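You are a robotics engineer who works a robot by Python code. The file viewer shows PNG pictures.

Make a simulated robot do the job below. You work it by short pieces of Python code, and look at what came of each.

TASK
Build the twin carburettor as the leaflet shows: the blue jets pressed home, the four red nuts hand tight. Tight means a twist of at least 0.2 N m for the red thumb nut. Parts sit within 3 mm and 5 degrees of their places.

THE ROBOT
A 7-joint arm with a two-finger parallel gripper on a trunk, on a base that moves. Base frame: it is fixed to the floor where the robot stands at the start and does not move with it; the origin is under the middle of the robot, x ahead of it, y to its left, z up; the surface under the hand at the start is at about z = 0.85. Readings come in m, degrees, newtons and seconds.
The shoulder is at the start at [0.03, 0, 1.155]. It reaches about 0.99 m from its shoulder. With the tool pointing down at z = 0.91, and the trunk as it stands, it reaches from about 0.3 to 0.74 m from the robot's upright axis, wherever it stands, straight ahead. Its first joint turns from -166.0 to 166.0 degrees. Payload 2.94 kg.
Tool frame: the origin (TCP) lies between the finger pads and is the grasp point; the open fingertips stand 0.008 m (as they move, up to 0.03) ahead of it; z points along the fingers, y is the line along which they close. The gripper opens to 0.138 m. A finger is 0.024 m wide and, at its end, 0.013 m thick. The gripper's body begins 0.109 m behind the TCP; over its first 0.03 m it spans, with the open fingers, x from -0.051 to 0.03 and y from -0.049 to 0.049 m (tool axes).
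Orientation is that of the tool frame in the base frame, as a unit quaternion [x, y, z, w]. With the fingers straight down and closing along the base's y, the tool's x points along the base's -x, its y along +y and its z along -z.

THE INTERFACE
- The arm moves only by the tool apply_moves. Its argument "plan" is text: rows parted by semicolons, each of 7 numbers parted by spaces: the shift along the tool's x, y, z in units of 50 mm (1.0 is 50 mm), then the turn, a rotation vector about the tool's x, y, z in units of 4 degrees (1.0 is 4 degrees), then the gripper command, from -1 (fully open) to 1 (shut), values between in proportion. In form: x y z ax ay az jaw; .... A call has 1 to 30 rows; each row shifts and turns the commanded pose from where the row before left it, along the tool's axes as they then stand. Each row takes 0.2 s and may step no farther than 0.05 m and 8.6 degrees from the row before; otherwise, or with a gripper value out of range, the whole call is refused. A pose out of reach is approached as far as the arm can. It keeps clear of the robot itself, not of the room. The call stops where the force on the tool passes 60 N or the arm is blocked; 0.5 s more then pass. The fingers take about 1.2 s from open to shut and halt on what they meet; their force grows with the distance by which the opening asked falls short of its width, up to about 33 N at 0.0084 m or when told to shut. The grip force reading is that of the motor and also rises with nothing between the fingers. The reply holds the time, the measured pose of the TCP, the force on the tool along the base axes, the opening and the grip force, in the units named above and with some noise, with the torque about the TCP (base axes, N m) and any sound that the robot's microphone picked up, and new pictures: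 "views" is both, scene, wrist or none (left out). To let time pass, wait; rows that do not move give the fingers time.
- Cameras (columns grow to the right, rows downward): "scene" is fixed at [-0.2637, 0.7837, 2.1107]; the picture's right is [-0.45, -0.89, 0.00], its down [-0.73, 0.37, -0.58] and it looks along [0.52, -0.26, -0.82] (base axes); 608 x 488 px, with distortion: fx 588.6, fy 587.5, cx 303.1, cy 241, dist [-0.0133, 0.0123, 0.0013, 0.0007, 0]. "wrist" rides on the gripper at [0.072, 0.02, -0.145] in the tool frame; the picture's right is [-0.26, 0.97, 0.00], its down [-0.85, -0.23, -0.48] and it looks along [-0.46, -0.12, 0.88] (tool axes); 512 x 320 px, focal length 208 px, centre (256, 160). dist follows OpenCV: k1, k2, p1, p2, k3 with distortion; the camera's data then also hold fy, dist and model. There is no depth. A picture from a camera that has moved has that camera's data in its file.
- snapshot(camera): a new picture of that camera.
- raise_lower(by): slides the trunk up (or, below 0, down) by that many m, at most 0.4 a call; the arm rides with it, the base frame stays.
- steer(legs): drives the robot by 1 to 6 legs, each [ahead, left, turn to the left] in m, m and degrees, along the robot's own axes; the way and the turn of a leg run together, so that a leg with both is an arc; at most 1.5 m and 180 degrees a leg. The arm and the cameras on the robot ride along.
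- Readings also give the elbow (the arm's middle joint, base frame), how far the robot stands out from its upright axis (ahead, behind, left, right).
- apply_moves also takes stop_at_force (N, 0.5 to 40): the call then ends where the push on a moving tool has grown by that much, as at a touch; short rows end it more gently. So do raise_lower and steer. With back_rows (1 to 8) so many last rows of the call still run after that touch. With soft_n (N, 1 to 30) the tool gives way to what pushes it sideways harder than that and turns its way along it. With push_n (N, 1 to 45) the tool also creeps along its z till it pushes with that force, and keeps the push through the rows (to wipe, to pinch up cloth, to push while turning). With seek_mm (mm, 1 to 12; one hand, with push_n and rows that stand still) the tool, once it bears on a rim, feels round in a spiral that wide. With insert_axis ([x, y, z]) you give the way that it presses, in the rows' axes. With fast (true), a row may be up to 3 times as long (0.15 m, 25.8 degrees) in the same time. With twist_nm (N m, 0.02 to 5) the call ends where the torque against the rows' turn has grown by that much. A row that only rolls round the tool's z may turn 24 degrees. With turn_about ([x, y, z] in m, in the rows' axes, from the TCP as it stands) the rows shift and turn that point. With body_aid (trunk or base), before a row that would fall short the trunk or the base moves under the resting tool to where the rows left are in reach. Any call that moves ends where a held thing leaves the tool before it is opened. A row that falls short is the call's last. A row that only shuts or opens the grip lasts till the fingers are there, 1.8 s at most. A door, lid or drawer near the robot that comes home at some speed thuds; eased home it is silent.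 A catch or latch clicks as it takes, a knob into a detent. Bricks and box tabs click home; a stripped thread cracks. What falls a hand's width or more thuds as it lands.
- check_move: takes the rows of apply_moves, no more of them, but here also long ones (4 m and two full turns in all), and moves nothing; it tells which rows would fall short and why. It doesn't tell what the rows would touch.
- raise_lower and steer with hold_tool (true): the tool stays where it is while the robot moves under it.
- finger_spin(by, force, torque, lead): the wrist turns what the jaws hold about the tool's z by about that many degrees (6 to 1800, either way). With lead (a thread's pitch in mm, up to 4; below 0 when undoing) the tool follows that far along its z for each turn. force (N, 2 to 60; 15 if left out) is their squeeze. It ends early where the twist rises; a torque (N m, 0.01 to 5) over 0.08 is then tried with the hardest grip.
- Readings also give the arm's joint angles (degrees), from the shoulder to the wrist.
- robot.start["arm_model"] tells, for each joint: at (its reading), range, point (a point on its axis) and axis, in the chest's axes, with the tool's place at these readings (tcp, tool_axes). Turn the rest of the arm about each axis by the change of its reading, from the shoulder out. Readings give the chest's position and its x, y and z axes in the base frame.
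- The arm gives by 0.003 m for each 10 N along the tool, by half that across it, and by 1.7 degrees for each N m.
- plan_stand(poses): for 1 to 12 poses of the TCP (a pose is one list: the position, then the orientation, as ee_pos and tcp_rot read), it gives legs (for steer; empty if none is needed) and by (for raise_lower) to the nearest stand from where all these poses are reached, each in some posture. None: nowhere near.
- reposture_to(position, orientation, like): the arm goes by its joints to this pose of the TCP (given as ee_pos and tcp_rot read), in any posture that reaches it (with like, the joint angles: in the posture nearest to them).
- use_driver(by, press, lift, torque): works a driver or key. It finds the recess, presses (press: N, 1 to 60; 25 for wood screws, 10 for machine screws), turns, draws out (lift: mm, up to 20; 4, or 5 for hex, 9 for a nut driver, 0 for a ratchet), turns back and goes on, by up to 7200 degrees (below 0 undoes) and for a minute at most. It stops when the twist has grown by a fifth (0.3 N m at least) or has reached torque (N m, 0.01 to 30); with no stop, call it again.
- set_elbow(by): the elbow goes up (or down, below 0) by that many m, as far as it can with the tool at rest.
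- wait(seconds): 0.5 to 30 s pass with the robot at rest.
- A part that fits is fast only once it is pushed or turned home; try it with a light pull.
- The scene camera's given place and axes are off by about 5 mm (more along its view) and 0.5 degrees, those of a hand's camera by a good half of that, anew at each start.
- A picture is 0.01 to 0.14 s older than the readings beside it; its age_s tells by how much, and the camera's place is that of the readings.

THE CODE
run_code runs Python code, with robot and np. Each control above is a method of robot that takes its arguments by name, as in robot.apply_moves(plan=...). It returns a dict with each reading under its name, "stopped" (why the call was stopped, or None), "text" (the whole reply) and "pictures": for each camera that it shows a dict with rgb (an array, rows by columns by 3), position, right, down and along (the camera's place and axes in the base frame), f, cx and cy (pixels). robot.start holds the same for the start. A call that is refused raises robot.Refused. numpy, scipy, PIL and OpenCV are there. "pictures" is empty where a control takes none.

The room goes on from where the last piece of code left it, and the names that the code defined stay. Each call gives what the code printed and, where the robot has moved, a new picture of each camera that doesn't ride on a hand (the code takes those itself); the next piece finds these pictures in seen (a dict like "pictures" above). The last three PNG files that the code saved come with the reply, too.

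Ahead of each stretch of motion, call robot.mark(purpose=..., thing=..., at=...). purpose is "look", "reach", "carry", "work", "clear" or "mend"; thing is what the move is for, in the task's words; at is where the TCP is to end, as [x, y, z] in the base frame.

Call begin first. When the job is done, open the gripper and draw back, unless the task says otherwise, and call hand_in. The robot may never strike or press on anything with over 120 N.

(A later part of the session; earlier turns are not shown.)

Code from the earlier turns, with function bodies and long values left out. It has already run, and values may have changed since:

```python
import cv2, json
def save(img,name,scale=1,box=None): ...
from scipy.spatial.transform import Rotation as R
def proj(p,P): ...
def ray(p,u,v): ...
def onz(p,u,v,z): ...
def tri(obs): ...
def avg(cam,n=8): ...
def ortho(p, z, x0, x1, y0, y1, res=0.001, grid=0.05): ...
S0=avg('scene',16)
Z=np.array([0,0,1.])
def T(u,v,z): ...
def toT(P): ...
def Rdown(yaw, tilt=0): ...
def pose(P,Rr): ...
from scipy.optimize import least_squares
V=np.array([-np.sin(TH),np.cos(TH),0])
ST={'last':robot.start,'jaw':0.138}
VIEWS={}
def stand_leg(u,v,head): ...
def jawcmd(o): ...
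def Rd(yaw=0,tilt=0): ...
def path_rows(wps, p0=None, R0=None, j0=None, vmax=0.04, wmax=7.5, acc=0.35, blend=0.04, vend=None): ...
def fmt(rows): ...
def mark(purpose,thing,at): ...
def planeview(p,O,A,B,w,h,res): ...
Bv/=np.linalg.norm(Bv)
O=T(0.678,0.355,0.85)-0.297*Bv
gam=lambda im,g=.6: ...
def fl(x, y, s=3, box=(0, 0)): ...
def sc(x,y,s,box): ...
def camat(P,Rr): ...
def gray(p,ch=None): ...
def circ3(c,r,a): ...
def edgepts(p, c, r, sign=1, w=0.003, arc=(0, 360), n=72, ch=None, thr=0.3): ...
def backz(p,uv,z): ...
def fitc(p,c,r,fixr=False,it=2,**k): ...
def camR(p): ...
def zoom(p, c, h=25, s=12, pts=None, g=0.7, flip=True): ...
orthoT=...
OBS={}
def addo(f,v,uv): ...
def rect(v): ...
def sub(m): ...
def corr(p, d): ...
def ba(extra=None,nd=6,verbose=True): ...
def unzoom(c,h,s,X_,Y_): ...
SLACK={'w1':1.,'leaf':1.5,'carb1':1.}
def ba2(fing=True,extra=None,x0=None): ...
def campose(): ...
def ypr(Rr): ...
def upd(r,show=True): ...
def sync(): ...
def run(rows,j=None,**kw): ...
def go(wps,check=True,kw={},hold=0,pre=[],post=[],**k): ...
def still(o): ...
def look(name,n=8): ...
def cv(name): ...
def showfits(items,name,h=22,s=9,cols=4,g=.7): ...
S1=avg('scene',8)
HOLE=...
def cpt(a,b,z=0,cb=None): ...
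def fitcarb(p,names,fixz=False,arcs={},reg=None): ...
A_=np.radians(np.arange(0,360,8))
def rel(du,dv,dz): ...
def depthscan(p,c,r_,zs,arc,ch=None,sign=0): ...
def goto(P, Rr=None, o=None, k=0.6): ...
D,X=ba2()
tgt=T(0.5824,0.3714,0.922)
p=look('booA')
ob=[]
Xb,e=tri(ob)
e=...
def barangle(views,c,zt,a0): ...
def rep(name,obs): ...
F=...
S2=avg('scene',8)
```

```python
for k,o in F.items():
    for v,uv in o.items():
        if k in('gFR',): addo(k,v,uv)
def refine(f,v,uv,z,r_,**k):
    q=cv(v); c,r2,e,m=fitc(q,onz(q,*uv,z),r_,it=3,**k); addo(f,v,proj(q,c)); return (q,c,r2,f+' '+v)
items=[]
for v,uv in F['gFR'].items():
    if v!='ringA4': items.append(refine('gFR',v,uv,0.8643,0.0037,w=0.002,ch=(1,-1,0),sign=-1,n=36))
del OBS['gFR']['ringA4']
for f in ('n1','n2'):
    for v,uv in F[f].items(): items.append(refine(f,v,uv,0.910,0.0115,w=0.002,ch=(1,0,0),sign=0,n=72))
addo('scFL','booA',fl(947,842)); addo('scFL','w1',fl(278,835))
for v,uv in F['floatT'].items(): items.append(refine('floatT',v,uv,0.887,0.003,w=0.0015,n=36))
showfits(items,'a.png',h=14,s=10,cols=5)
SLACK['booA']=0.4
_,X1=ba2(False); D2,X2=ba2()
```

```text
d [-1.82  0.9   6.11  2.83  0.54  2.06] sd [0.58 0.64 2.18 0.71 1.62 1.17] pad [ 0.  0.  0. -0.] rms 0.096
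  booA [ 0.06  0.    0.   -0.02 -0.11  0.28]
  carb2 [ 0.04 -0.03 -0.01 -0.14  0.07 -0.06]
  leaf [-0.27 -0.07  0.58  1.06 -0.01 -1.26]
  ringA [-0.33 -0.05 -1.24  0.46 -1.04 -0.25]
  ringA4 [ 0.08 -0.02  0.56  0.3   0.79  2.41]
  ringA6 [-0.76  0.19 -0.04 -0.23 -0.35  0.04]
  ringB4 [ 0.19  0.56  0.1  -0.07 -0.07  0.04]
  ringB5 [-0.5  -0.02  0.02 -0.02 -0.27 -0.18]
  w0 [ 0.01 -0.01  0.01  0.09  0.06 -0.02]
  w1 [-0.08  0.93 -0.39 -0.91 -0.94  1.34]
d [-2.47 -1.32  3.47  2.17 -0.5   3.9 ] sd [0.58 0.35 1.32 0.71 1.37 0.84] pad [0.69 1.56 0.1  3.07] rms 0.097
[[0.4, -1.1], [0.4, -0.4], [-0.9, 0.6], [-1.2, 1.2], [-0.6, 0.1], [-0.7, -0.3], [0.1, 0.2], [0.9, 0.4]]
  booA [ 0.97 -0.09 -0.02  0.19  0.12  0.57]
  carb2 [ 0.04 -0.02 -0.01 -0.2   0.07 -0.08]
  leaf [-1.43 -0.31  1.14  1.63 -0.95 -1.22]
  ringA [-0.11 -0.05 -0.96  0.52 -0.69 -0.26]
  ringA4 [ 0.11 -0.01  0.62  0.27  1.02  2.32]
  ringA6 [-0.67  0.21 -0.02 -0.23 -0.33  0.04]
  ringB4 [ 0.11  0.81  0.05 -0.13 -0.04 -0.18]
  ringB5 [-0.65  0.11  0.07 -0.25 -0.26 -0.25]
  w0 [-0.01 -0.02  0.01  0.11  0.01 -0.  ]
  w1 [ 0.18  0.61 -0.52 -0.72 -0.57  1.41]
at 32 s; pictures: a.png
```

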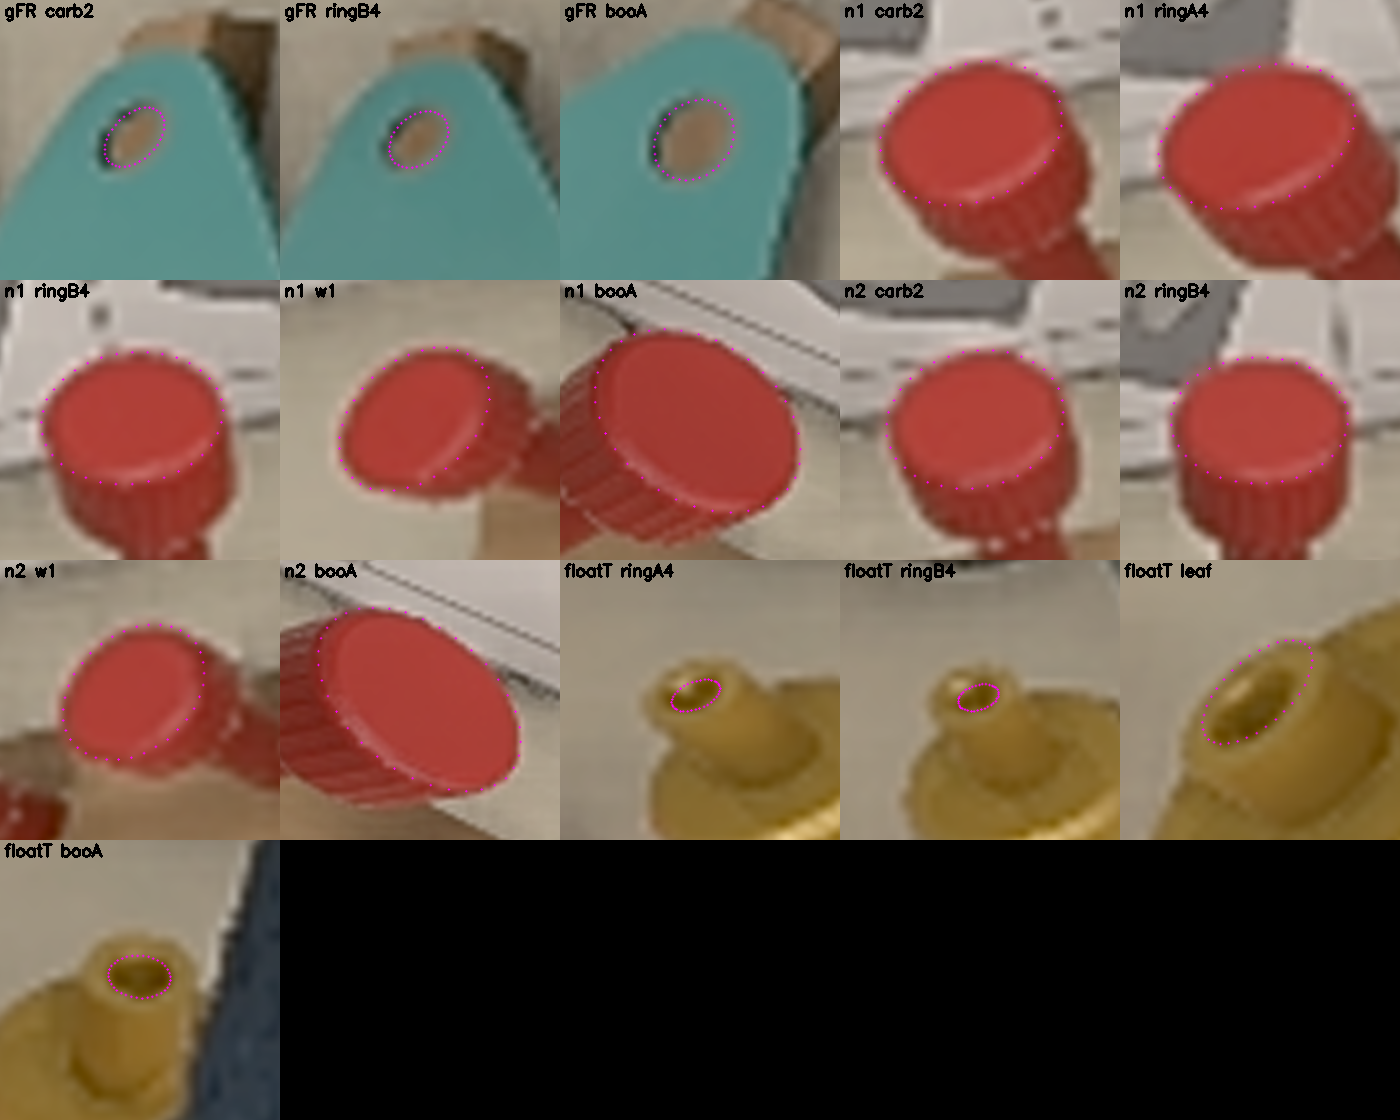

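```python
def zon(p,uv,c):
    o,d=ray(p,*uv); t=((c-o)[:2]@d[:2])/(d[:2]@d[:2]); return o+t*d
cA=T(0.5848,0.3769,0); top=zon(p,OBS['bA']['booA'],cA); print(toT(top).round(4))
tgt=cA+Z*0.9003
mark('reach','first black insert',tgt)
d=tgt-ST['p']
go([(ST['pc']+np.r_[d[:2],-0.008],Rd(45),0.027),(ST['pc']+d,)],vmax=0.012,blend=0.005,hold=1)
p=look('booA2')
c,r_,e,m=fitc(p,np.r_[cA[:2],top[2]],0.0043,w=0.003,it=3,n=36); d=ST['R'].inv().apply(c-ST['p'])*1000; print('in tool',d.round(1),r_,m)
save(zoom(p,(256,150),50,9,g=.5),'a.png')
```

```text
[0.5847 0.377  0.8786]
t 33.1 uvz [585.3 375.4 900.1] ypr [ 4.512e+01 -1.200e-01  3.000e-02] F [-0.2, 0.5, -1.0] Tq [-0.01, -0.04, -0.03] open 0.0267 ff 0.1 stop None
   rows 5 meas-cmd mm [ 1.8 -1.2 -1.9] deg [ 0.11 -0.06  0.12] J [-23.8, 57.2, 34.5, 73.5, -33.6, 59.3, 17.7]
in tool [ 0.1  0.3 21.5] 0.004504394139307507 0.06335691953118522
at 33 s; pictures: scene, a.png
```

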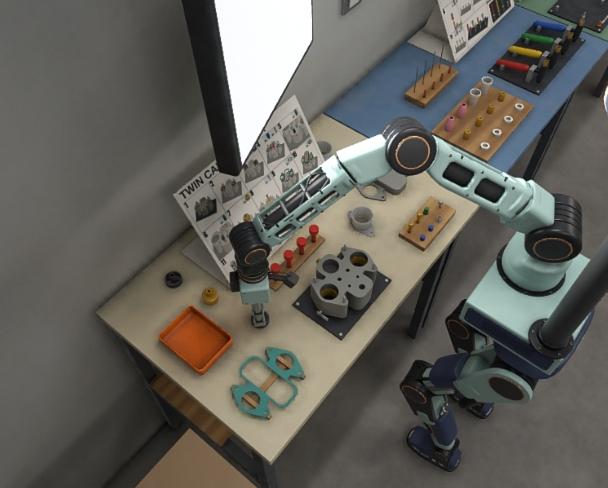

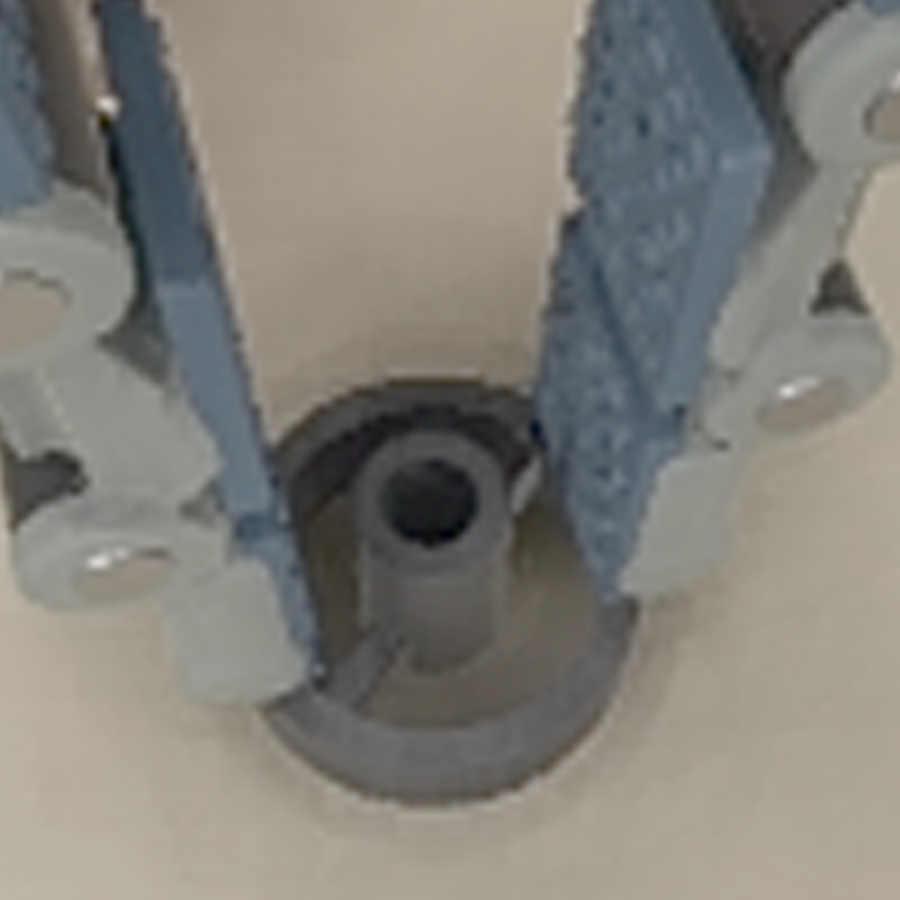

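```python
r=run([still(0.009)]); assert 0.011<r['opening']<0.019
look('booA3')
ST['pc']=ST['pc']+T(0.0007,-0.0004,0.0)
tgt=cpt(0,-.058,0.058)
mark('carry','first black insert',tgt)
go([(T(0.583,0.372,1.025),Rd(45)),(cpt(0,-.058,.10),Rd(-42.9)),(tgt,)],hold=2,blend=0.025,vend=0.25)
p=look('booA4'); save(p['rgb'][::-1,::-1],'b.png',3)
```

```text
t 34.7 uvz [585.4 375.2 900.2] ypr [ 4.511e+01 -1.800e-01  1.000e-02] F [0.15, 0.12, -0.03] Tq [-0.02, -0.04, -0.02] open 0.0131 ff 10.2 stop None
   rows 1 meas-cmd mm [ 1.9 -1.4 -1.9] deg [ 0.13 -0.12  0.11] J [-23.8, 57.1, 34.5, 73.6, -33.6, 59.2, 17.8]
t 38.9 uvz [474.7 132.1 988. ] ypr [-4.26e+01 -1.80e-01 -2.00e-02] F [0.44, 0.59, -0.85] Tq [0.01, -0.01, -0.01] open 0.0131 ff 16.2 stop None
   rows 20 meas-cmd mm [-1.8 -1.  -1.3] deg [-0.14 -0.12  0.3 ] J [-6.1, 14.7, 23.9, 124.1, -9.0, 42.7, 78.4]
at 39 s; pictures: scene, b.png
```

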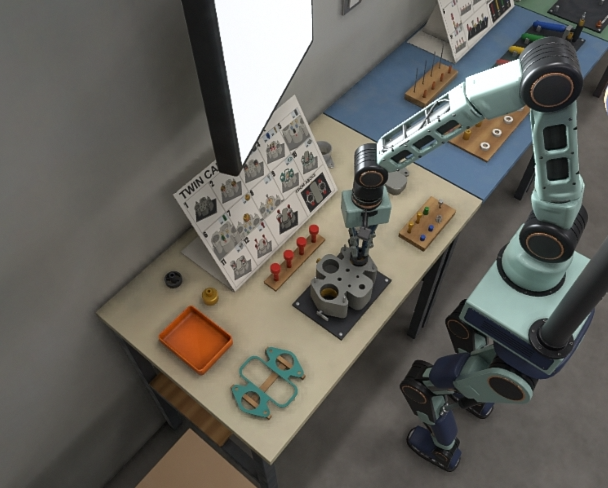

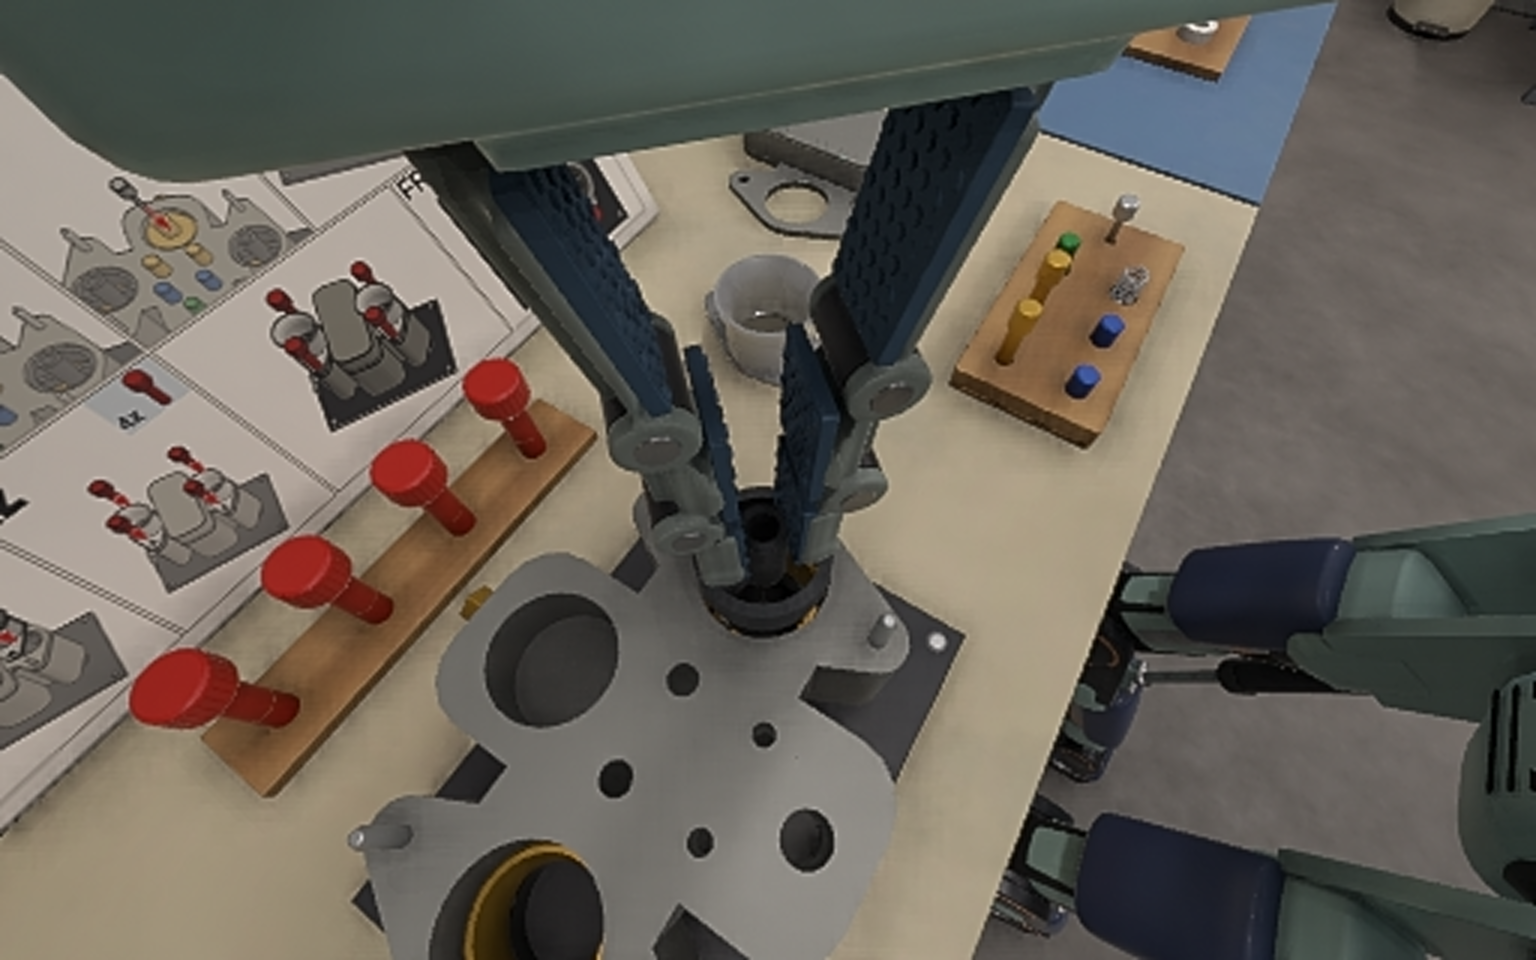

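```python
cb=fitcarb(p,['float','tubeR','tubeL','jetL','jetR','pump'],reg='booA4')
tp=ST['p']; ax=ST['R'].apply([0,0,1])
c,r_,e,m=fitc(p,tp+ax*0.0215,0.0044,w=0.002,it=3,n=36); print('top',(toT(c)*1000).round(1),r_,m, (ST['R'].inv().apply(c-tp)*1000).round(1))
c2,r_,e,m=fitc(p,tp+ax*0.0505,0.0208,w=0.002,sign=0,arc=(137-60,137+60),it=3,fixr=True); print('foot',(toT(c2)*1000).round(1),m,'bore',(toT(cpt(0,-.058,cb=cb))*1000).round(1))
ims=[zoom(cv('booA2'),(256,140),35,7,g=.4),zoom(cv('booA3'),(256,140),35,7,g=.4),zoom(p,(256,140),35,7,g=.4)]
save(np.hstack(ims),'b.png')
save(zoom(p,(256,135),35,14,np.vstack([proj(p,circ3(c,.0044,A_)),proj(p,circ3(c2,.0208,A_)),proj(p,circ3(cpt(0,-.058,cb=cb),.0218,A_))]),g=.45),'a.png')
SLACK['booA4']=0.4
for k,q in dict(j1=(1086,374),j2=(1111,322),t1=(1029,308),t2=(1057,259),gr=(1070,241),nd=(1128,201),cFL=(744,178),scNR=(937,641)).items(): addo(k,'booA4',fl(*q))
_,X1=ba2(False); D2,X2=ba2()
```

```text
carb [475.09 189.8  930.12] yaw -0.33 res 0.07
top [474.4 132.1 966.5] 0.004521306239648283 0.1025259788016205 [ 0.3 -0.2 21.5]
foot [473.1 134.2 937.5] 0.19944247732755008 bore [474.8 131.8 930.1]
d [-1.45  0.09  6.48  2.67 -1.24  2.36] sd [0.38 0.34 2.19 0.63 1.29 1.  ] pad [ 0.  0.  0. -0.] rms 0.103
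  booA [ 0.16  0.04 -0.05 -0.04  0.01  0.32]
  booA4 [ 0.1   0.01 -0.6   0.08 -0.26 -0.11]
  carb2 [ 0.02 -0.03  0.01 -0.18  0.06 -0.06]
  leaf [-0.33 -0.09  0.3   1.25 -0.18 -1.19]
  ringA [-0.47 -0.06 -1.    0.56 -0.86 -0.27]
  ringA4 [ 0.05 -0.04  0.69  0.28  0.71  2.55]
  ringA6 [-0.83  0.16 -0.   -0.19 -0.33  0.05]
  ringB4 [ 0.12  0.64  0.13 -0.1  -0.06  0.04]
  ringB5 [-0.6   0.03  0.05 -0.12 -0.26 -0.21]
  w0 [ 0.01 -0.02  0.01  0.12  0.08 -0.01]
  w1 [ 0.07  0.84 -0.45 -0.85 -0.73  1.33]
d [-1.82 -0.87  2.26  2.53 -0.67  3.73] sd [0.47 0.3  1.14 0.67 1.23 0.83] pad [0.83 2.23 0.12 3.12] rms 0.103
[[0.2, -0.9], [0.2, -0.3], [-1.3, 0.6], [-1.7, 1.2], [-0.9, 0.2], [-1.0, -0.3], [-0.1, 0.2], [0.6, 0.3]]
  booA [ 0.73  0.05 -0.01 -0.07  0.11  0.45]
  booA4 [-0.22  0.3  -0.6  -0.23 -1.1  -0.12]
  carb2 [ 0.04 -0.03  0.   -0.18  0.09 -0.06]
  leaf [-1.92 -0.3   0.94  1.66 -1.05 -1.36]
  ringA [-0.16 -0.02 -1.02  0.49 -0.7  -0.36]
  ringA4 [ 0.13 -0.02  0.64  0.27  0.92  2.46]
  ringA6 [-0.68  0.19 -0.01 -0.22 -0.33  0.04]
  ringB4 [ 0.12  0.72  0.09 -0.1  -0.08 -0.02]
  ringB5 [-0.62  0.06  0.06 -0.18 -0.26 -0.23]
  w0 [ 0.01 -0.02  0.01  0.14  0.08 -0.02]
  w1 [ 0.19  0.7  -0.47 -0.86 -0.49  1.28]
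at 39 s; pictures: b.png, a.png
```

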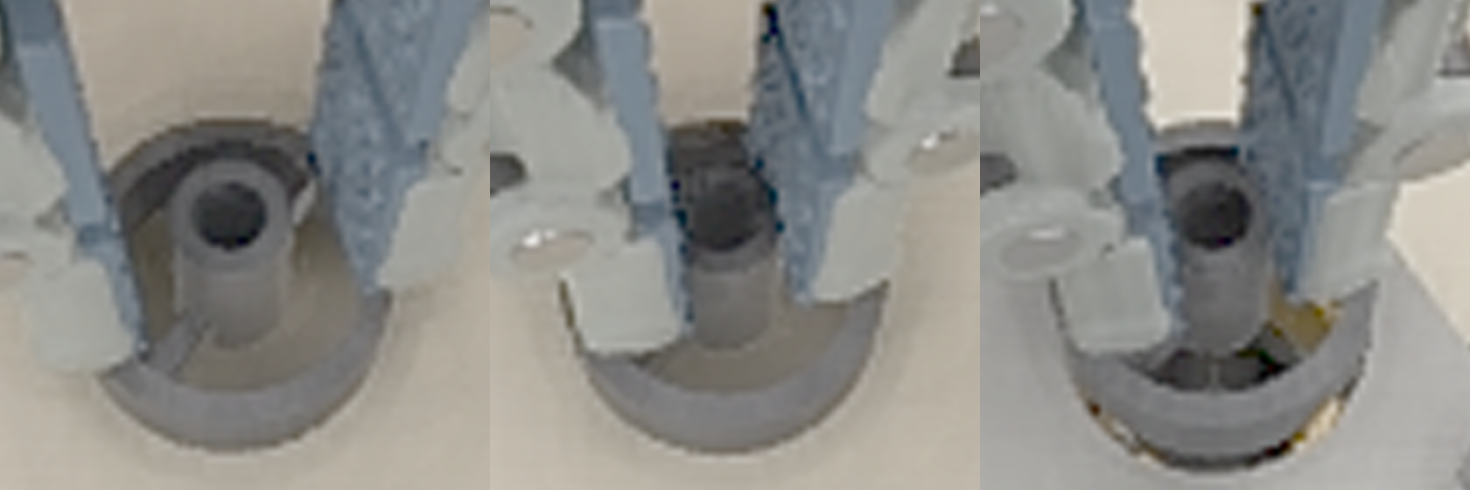

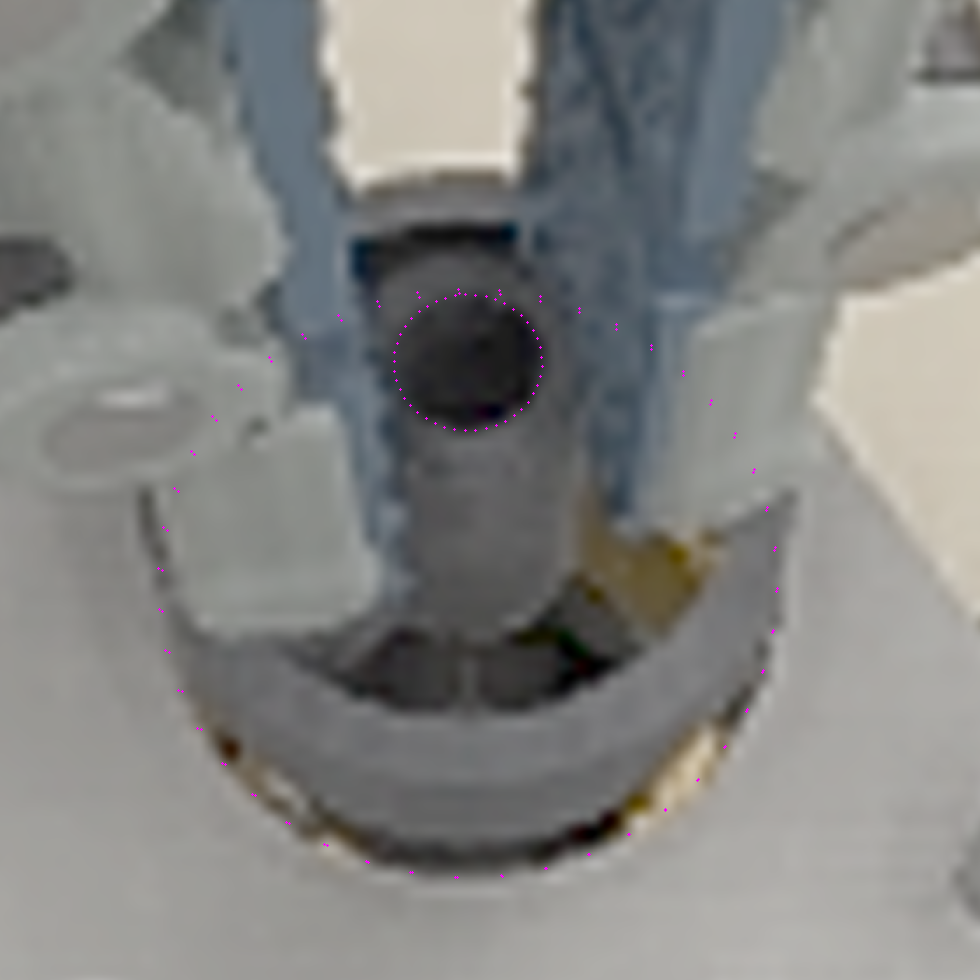

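```python
mark('carry','first black insert',ST['p']+T(0.4,-.3,-25.5)/1000)
r=go([(rel(0.6,-0.1,-3),),(rel(0.6,-0.1,-25.5),)],blend=0.001,vmax=0.005,acc=0.5,kw=dict(stop_at_force=6))
if ST['p'][2]<0.967:
    mark('clear','first black insert',ST['p']); run([still(0.024)])
p=look('booA5'); save(zoom(p,(256,145),45,11,g=.5),'a.png')
cb=fitcarb(p,['float','tubeR','tubeL','jetL','jetR','pump'],reg='booA5')
c,r_,e,m=fitc(p,cpt(0,-.058,0.0076,cb=cb),0.0044,w=0.002,it=3,n=36); print('tube top',(toT(zon(p,proj(p,c),cpt(0,-.058,cb=cb))-cpt(0,-.058,cb=cb))*1000).round(1),r_,m)
```

```text
t 40.9 uvz [476.2 133.6 965.9] ypr [-42.53  -0.18  -0.06] F [-0.2, -0.1, 1.2] Tq [0.0, 0.0, 0.02] open 0.0131 ff 15.8 stop stopped in row 7: the force on the tool changed by as much as was asked; the commanded pose now lies on the row's line, as far along as the tool got
   > stopped in row 7: the force on the tool changed by as much as was asked; the commanded pose now lies on the row's line, as far along as the tool got
   rows 7 meas-cmd mm [-0.9  0.6  2.1] deg [-0.16 -0.09  0.37] J [-7.4, 17.6, 22.8, 125.0, -11.0, 39.1, 80.2]
t 41.5 uvz [475.3 133.2 966.8] ypr [-4.292e+01 -1.600e-01 -4.000e-02] F [0.12, -0.52, -0.12] Tq [-0.04, -0.02, 0.02] open 0.0236 ff 0.1 stop None
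   rows 1 meas-cmd mm [-0.9 -0.5  0.9] deg [ 0.02  0.   -0.39] J [-7.5, 17.6, 22.6, 125.0, -11.0, 39.1, 80.5]
carb [475.23 190.21 931.48] yaw -0.29 res 0.061
tube top [ 0.4  0.3 12.1] 0.004637810483809613 0.07318699924482343
at 42 s; pictures: scene, a.png
```

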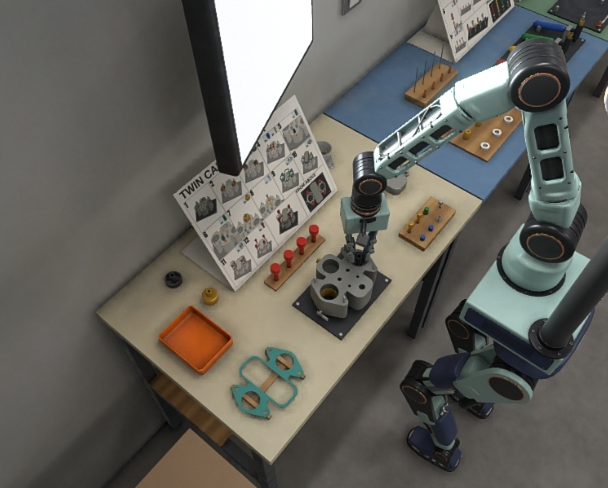

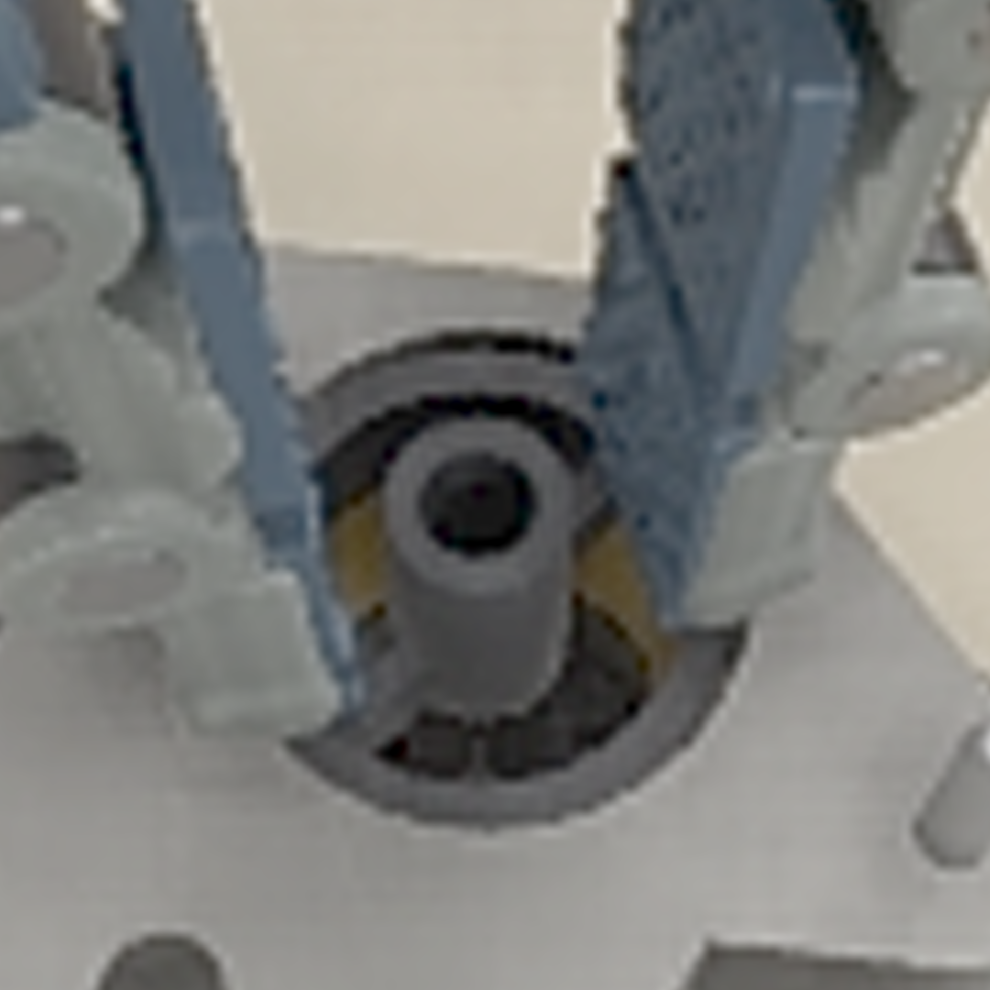

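```python
ims=[]
for v in ('booA4','booA5'):
    q=cv(v); cb=fitcarb(q,['float','tubeR','tubeL','jetL','jetR','pump'])
    pts=np.vstack([proj(q,circ3(cpt(0,.058,z,cb=cb),.0212,A_)) for z in (0,-0.018)])
    ims.append(zoom(q,proj(q,cpt(0,.058,-0.005,cb=cb))+[0,8],36,10,pts,g=.6))
save(np.hstack(ims),'a.png')
q=cv('ringB4'); cb=fitcarb(q,['boreR','tubeR','jetL','jetR','pump'])
pts=np.vstack([proj(q,circ3(cpt(0,-.058,z,cb=cb),.0212,A_)) for z in (-0.018,-0.044)])
q2=cv('carb2'); cb=fitcarb(q2,list(HOLE))
pts2=np.vstack([proj(q2,circ3(cpt(0,.058,z,cb=cb),.0218,A_)) for z in (0,-0.044)])
save(np.hstack([zoom(q,proj(q,cpt(0,-.058,-0.01,cb=cb)),30,12,pts,g=.5),zoom(q2,proj(q2,cpt(0,.058,-0.01,cb=cb)),30,12,pts2,g=.5)]),'b.png')
save(gam(planeview(cv('booA'),O-0.0*V+0.13*Bv,-V,Bv,0.17,0.09,0.00011),.6),'c.png')
```

```text
carb [475.09 189.8  930.12] yaw -0.33 res 0.07
carb [475.23 190.21 931.48] yaw -0.29 res 0.061
carb [476.97 190.24 931.22] yaw -0.34 res 0.09
carb [477.01 191.18 930.84] yaw -0.37 res 0.077
at 42 s; pictures: a.png, b.png, c.png
```

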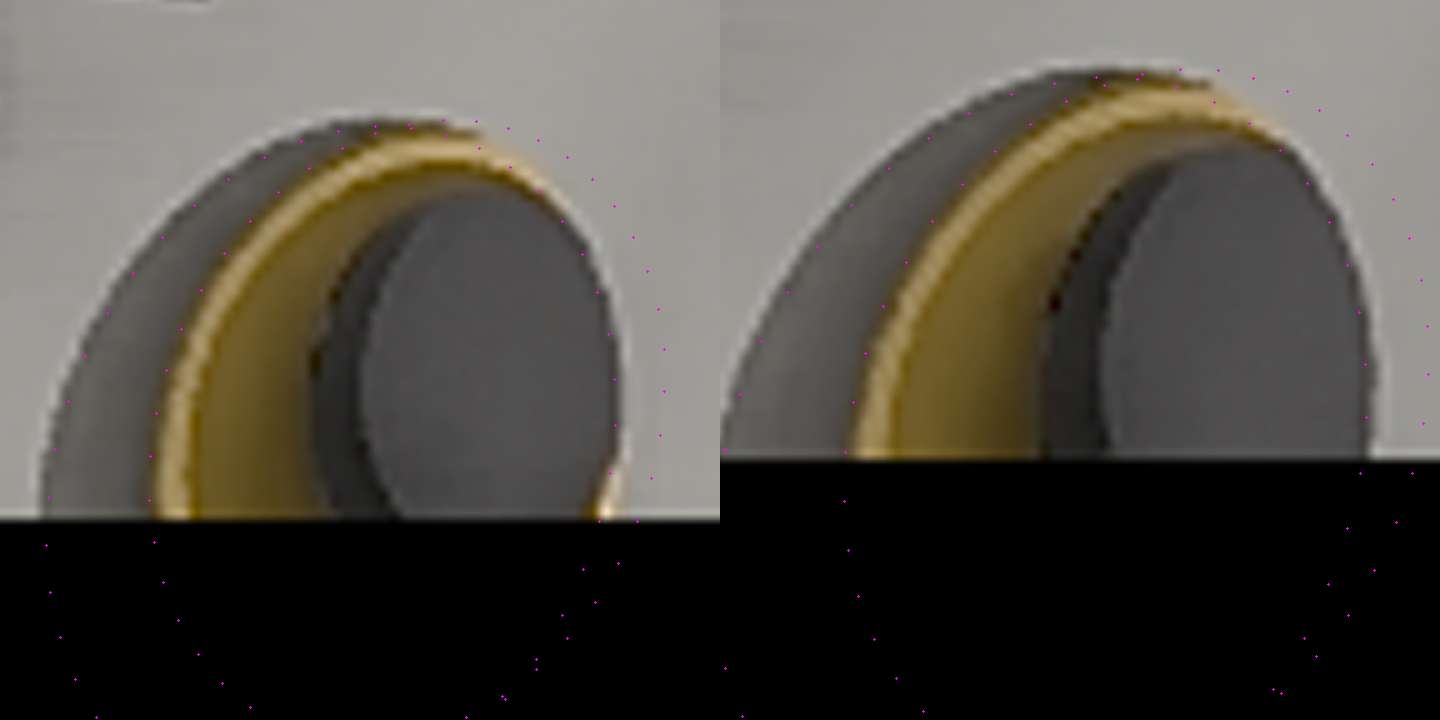

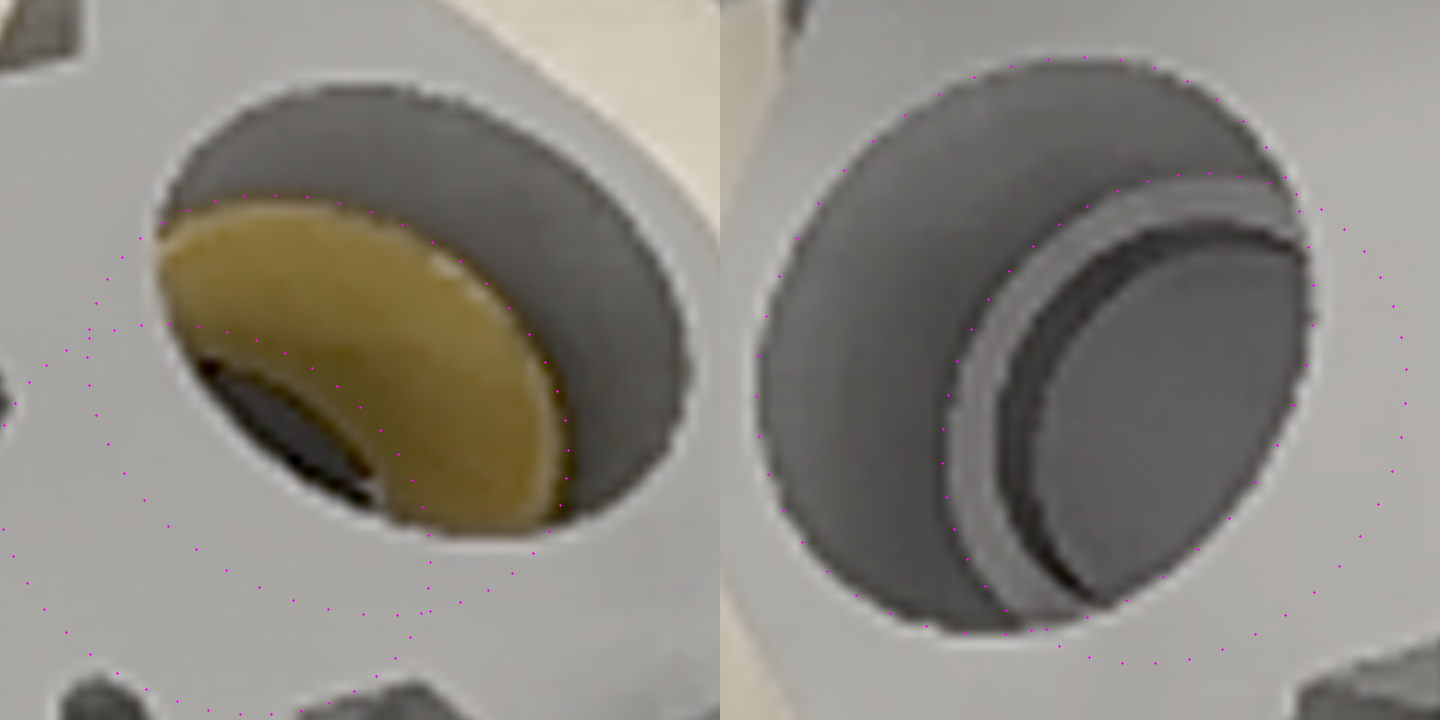

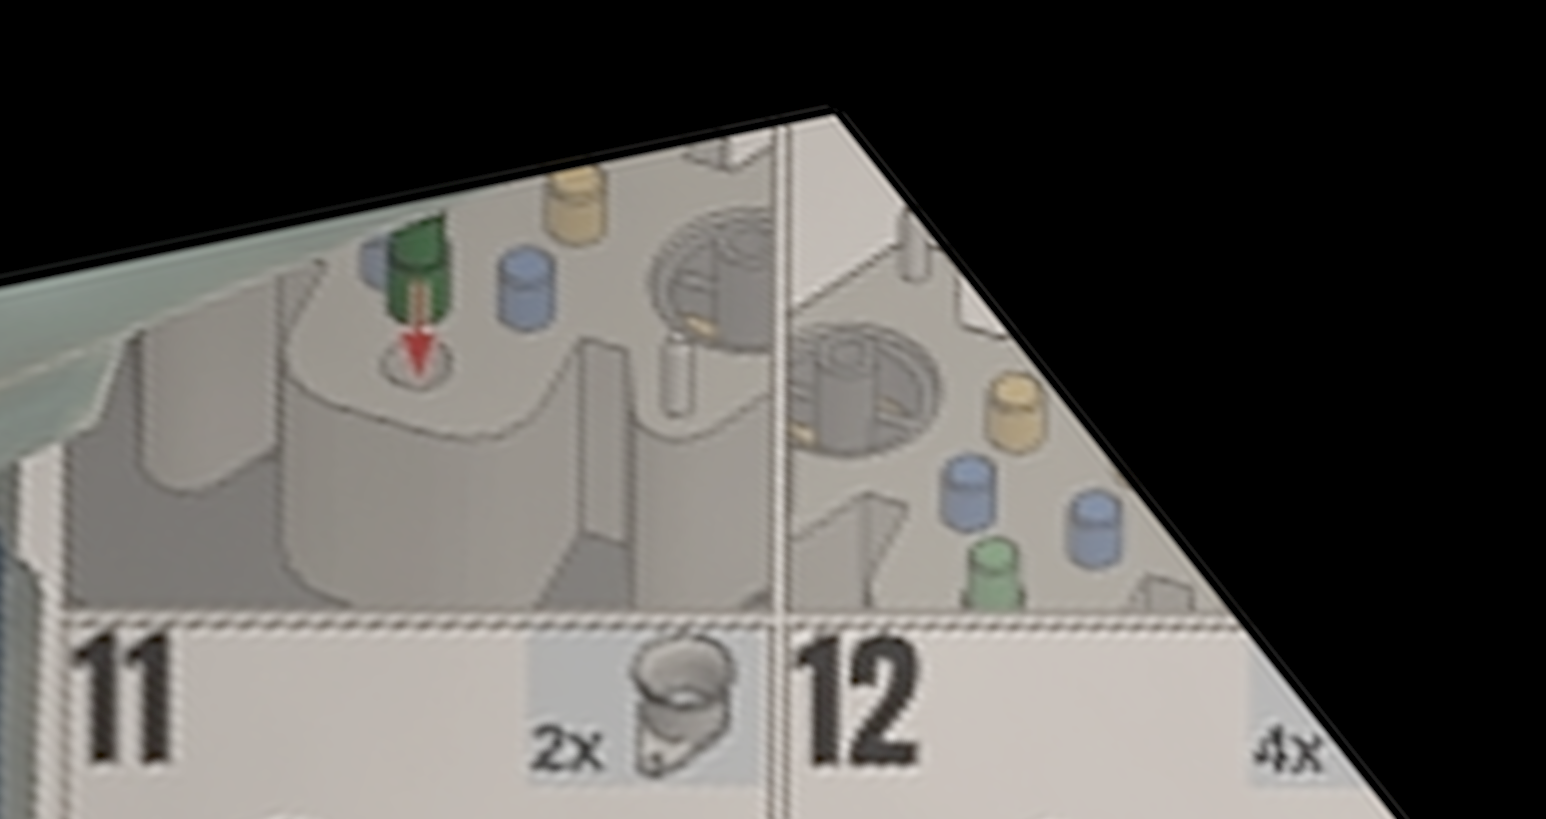

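```python
# calibrate the scene camera on points known from the wrist pictures
b1=(285,230); b2=(150,260)
SP=[(sc(546,491,10,b1),X['tubeL']),(sc(627,401,10,b1),X['tubeR']),(sc(644,558,10,b1),X['jetL']),(sc(727,466,10,b1),X['jetR']),(sc(771,566,10,b1),X['pump']),(sc(558,1043,10,b1),X['scNL']),(sc(1016,503,10,b1),X['scNR']),(sc(126,738,10,b1),T(.5424,.2853,.8538)),
(sc(876,440,8,b2),T(.5826,.3715,.8786)),(sc(472,249,8,b2),T(.7188,.4044,.887)),(sc(965,725,8,b2),T(.5093,.4203,.8643)),(sc(1091,630,4,(150,80)),X['j1']),(sc(1124,591,4,(150,80)),X['j2']),(sc(1163,487,4,(150,80)),X['nd']),(sc(931,468,4,(150,80)),X['cNL']),(sc(751,204,4,(150,80)),X['rB'])]
def scorr(p,x):
    q=dict(p); Rr=R.from_rotvec(x[3:]*1e-3); q['position']=p['position']+x[:3]*1e-3
    for k in ('right','down','along'): q[k]=Rr.apply(p[k])
    return q
s=least_squares(lambda x:np.r_[np.ravel([proj(scorr(S0,x),P)-uv for uv,P in SP])/.3,x[:3]/6,x[3:]/9],np.zeros(6)+.01,loss='soft_l1'); SX=s.x; print(SX.round(1),np.abs(s.fun[:-6]*.3).max())
S3=scorr(avg('scene',12),SX)
bB=onz(S3,*sc(176,121,8,b2),0.8786); print(toT(bB).round(4))
q=toT(bB); save(orthoT(S3,0.8645,q[0]-.03,q[0]+.03,q[1]-.03,q[1]+.03,0.0001,grid=0.01,g=.4),'a.png')
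print(robot.plan_stand(poses=[pose(np.r_[bB[:2],.9],Rd()),pose(cpt(0,.058,.04),Rd(50)),pose(T(.405,-.06,.9),Rd()),pose(cpt(-.051,0,.05),Rd())])['text'])
print(ST['last']['robot x, y, heading'],ST['last']['trunk travel left (down, up)'],ST['last']['chest position'])
```

```text
[ 7.   4.5 -9.2  0.2 -3.3 -6.1] 1.4663037596182562
[0.825  0.4247 0.8786]
legs: [[0.075, 0.375, 0.0]]
by: 0.0
[0.1172, 0.0093, 24.6] [-0.375, 0.079] [0.1162, 0.0074, 1.1551]
at 42 s; pictures: scene, a.png
```

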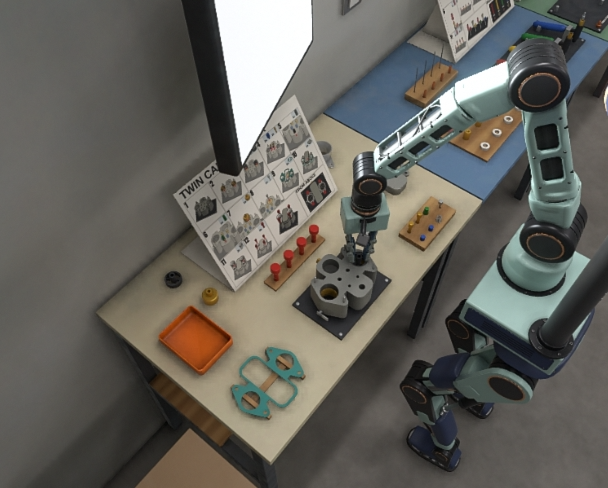

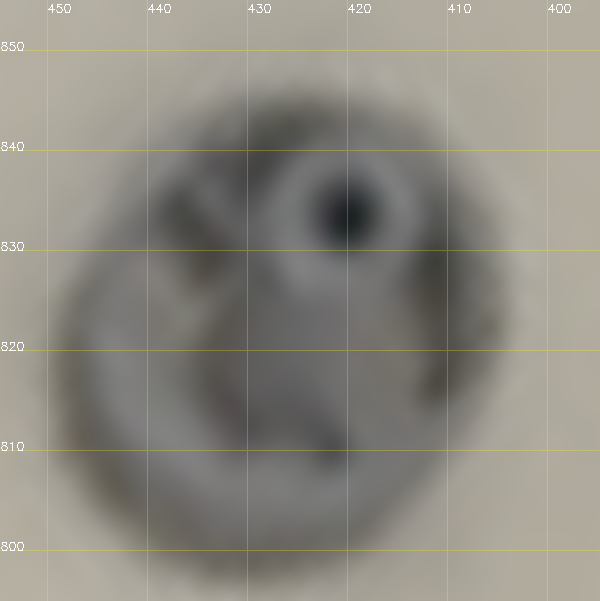

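```python
Xl,e=tri([(cv('ringA4'),*fl(268,366)),(cv('carb2'),*fl(372,405)),(cv('leaf'),*fl(412,960))]); print('leaflet corner',toT(Xl).round(3),e, toT(onz(S3,173,194.5,1.105)).round(3))
tgt=T(0.477,0.135,1.0)
mark('clear','first black insert',tgt)
go([(rel(0,0,22),),(tgt,Rd(),0.03)],blend=0.012)
mark('reach','second black insert',T(0.477,0.485,1.0))
p_before=ST['p'].copy(); ch0=ST['last']['robot x, y, heading']
r=upd(robot.steer(legs=[stand_leg(0.11,0.31,24.5)])); print(r['robot x, y, heading'],toT([*r['robot x, y, heading'][:2],0]).round(3)); sync()
p=look('step2'); save(p['rgb'][::-1,::-1],'a.png',3)
```

```text
leaflet corner [0.685 0.355 0.852] [0.8, 2.3, 1.6] [0.838 0.35  1.105]
t 43.9 uvz [ 477.3  134.6 1001.1] ypr [-0.39 -0.01  0.35] F [0.6, 0.4, -0.5] Tq [-0.01, 0.02, 0.04] open 0.0298 ff 0.1 stop None
   rows 8 meas-cmd mm [ 0.3 -0.4  1.1] deg [ 0.35 -0.01 -0.39] J [0.5, 14.2, 30.9, 123.3, -9.9, 44.7, 37.0]
t 47.4 uvz [ 479.3  478.7 1001.5] ypr [-0.6  -0.    0.35] F [0.0, -0.3, 0.4] Tq [0.0, -0.01, -0.03] open 0.0298 ff 0.1 stop None
[-0.0279, 0.3277, 24.1] [0.111 0.31  0.   ]
at 47 s; pictures: scene, a.png
```

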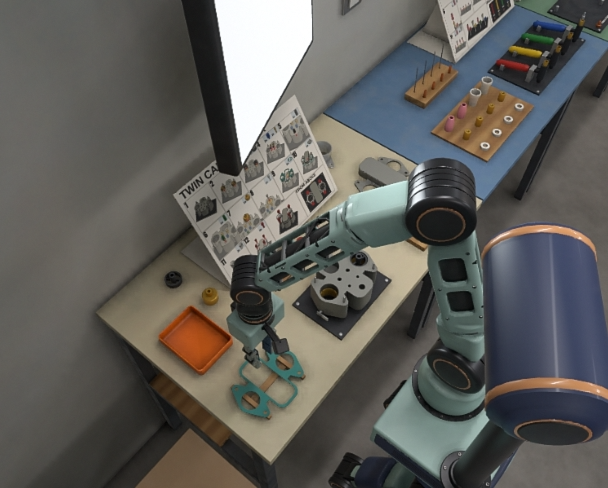

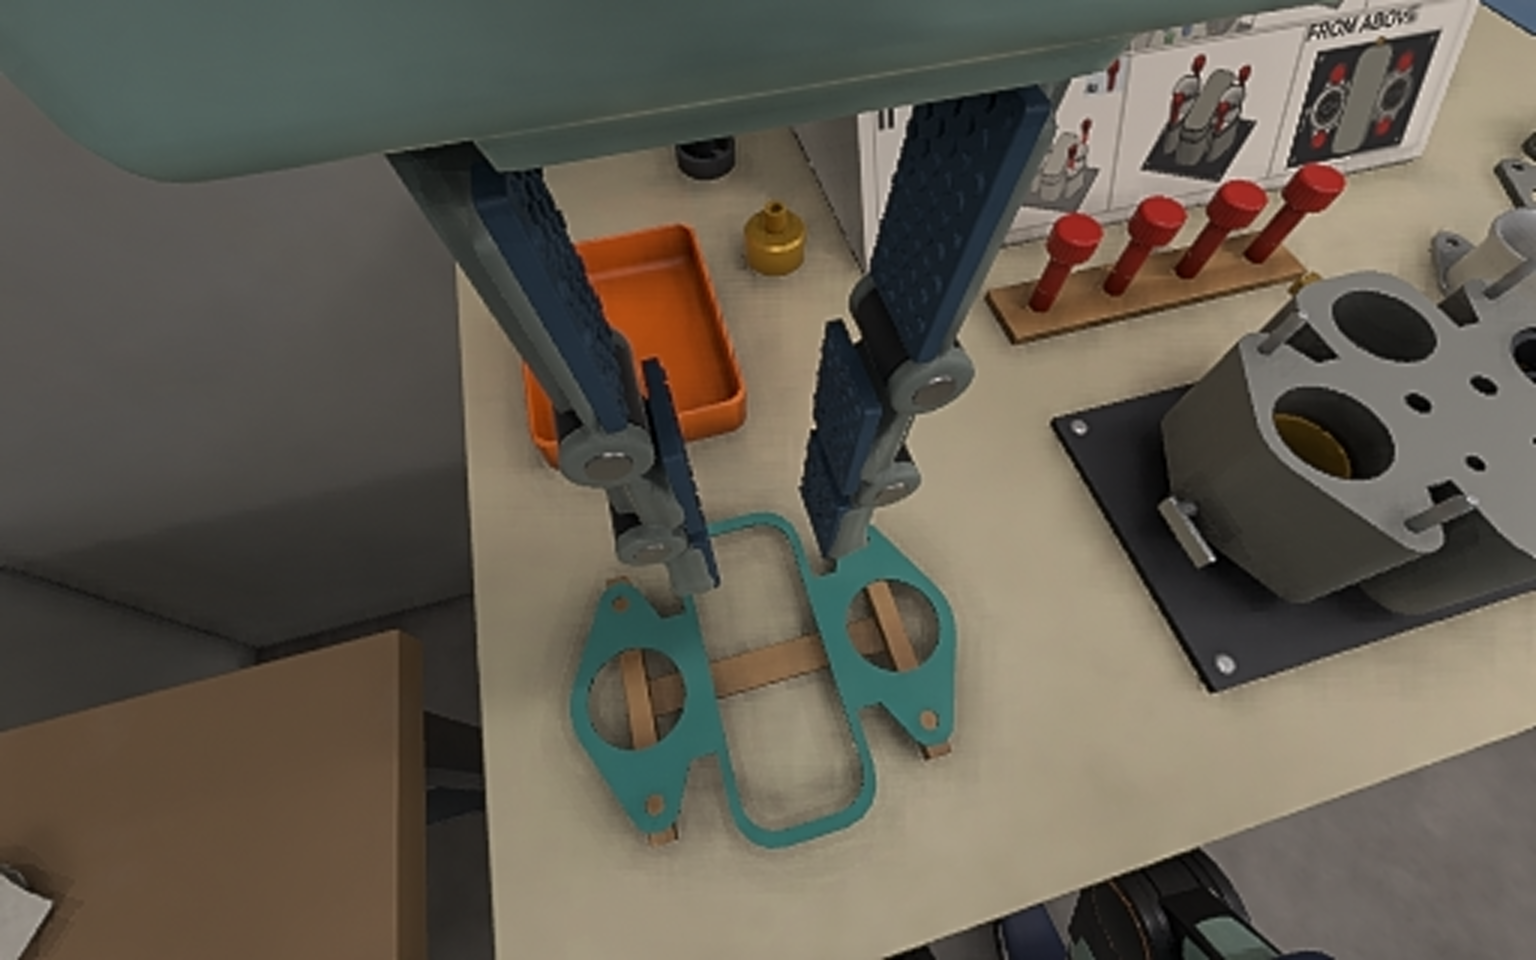

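```python
print('screws',toT(onz(p,*fl(1079,428),.8538)).round(4),toT(onz(p,*fl(1225,663),.8538)).round(4))
cb=fitcarb(p,['boreL','float','tubeL','tubeR','jetL'],fixz=True)
print('float',toT(onz(p,*fl(776,207),.887)).round(4),'booB foot near',toT(onz(p,*fl(707,179),.848)).round(4))
save(orthoT(p,0.8643,0.37,0.57,0.37,0.59,0.0002,grid=0.01),'b.png')
```

```text
screws [0.542  0.2842 0.8538] [0.4125 0.2847 0.8538]
carb [477.22 189.63 931.3 ] yaw -0.39 res 0.162
float [0.718  0.4035 0.887 ] booB foot near [0.8081 0.428  0.848 ]
at 47 s; pictures: b.png
```

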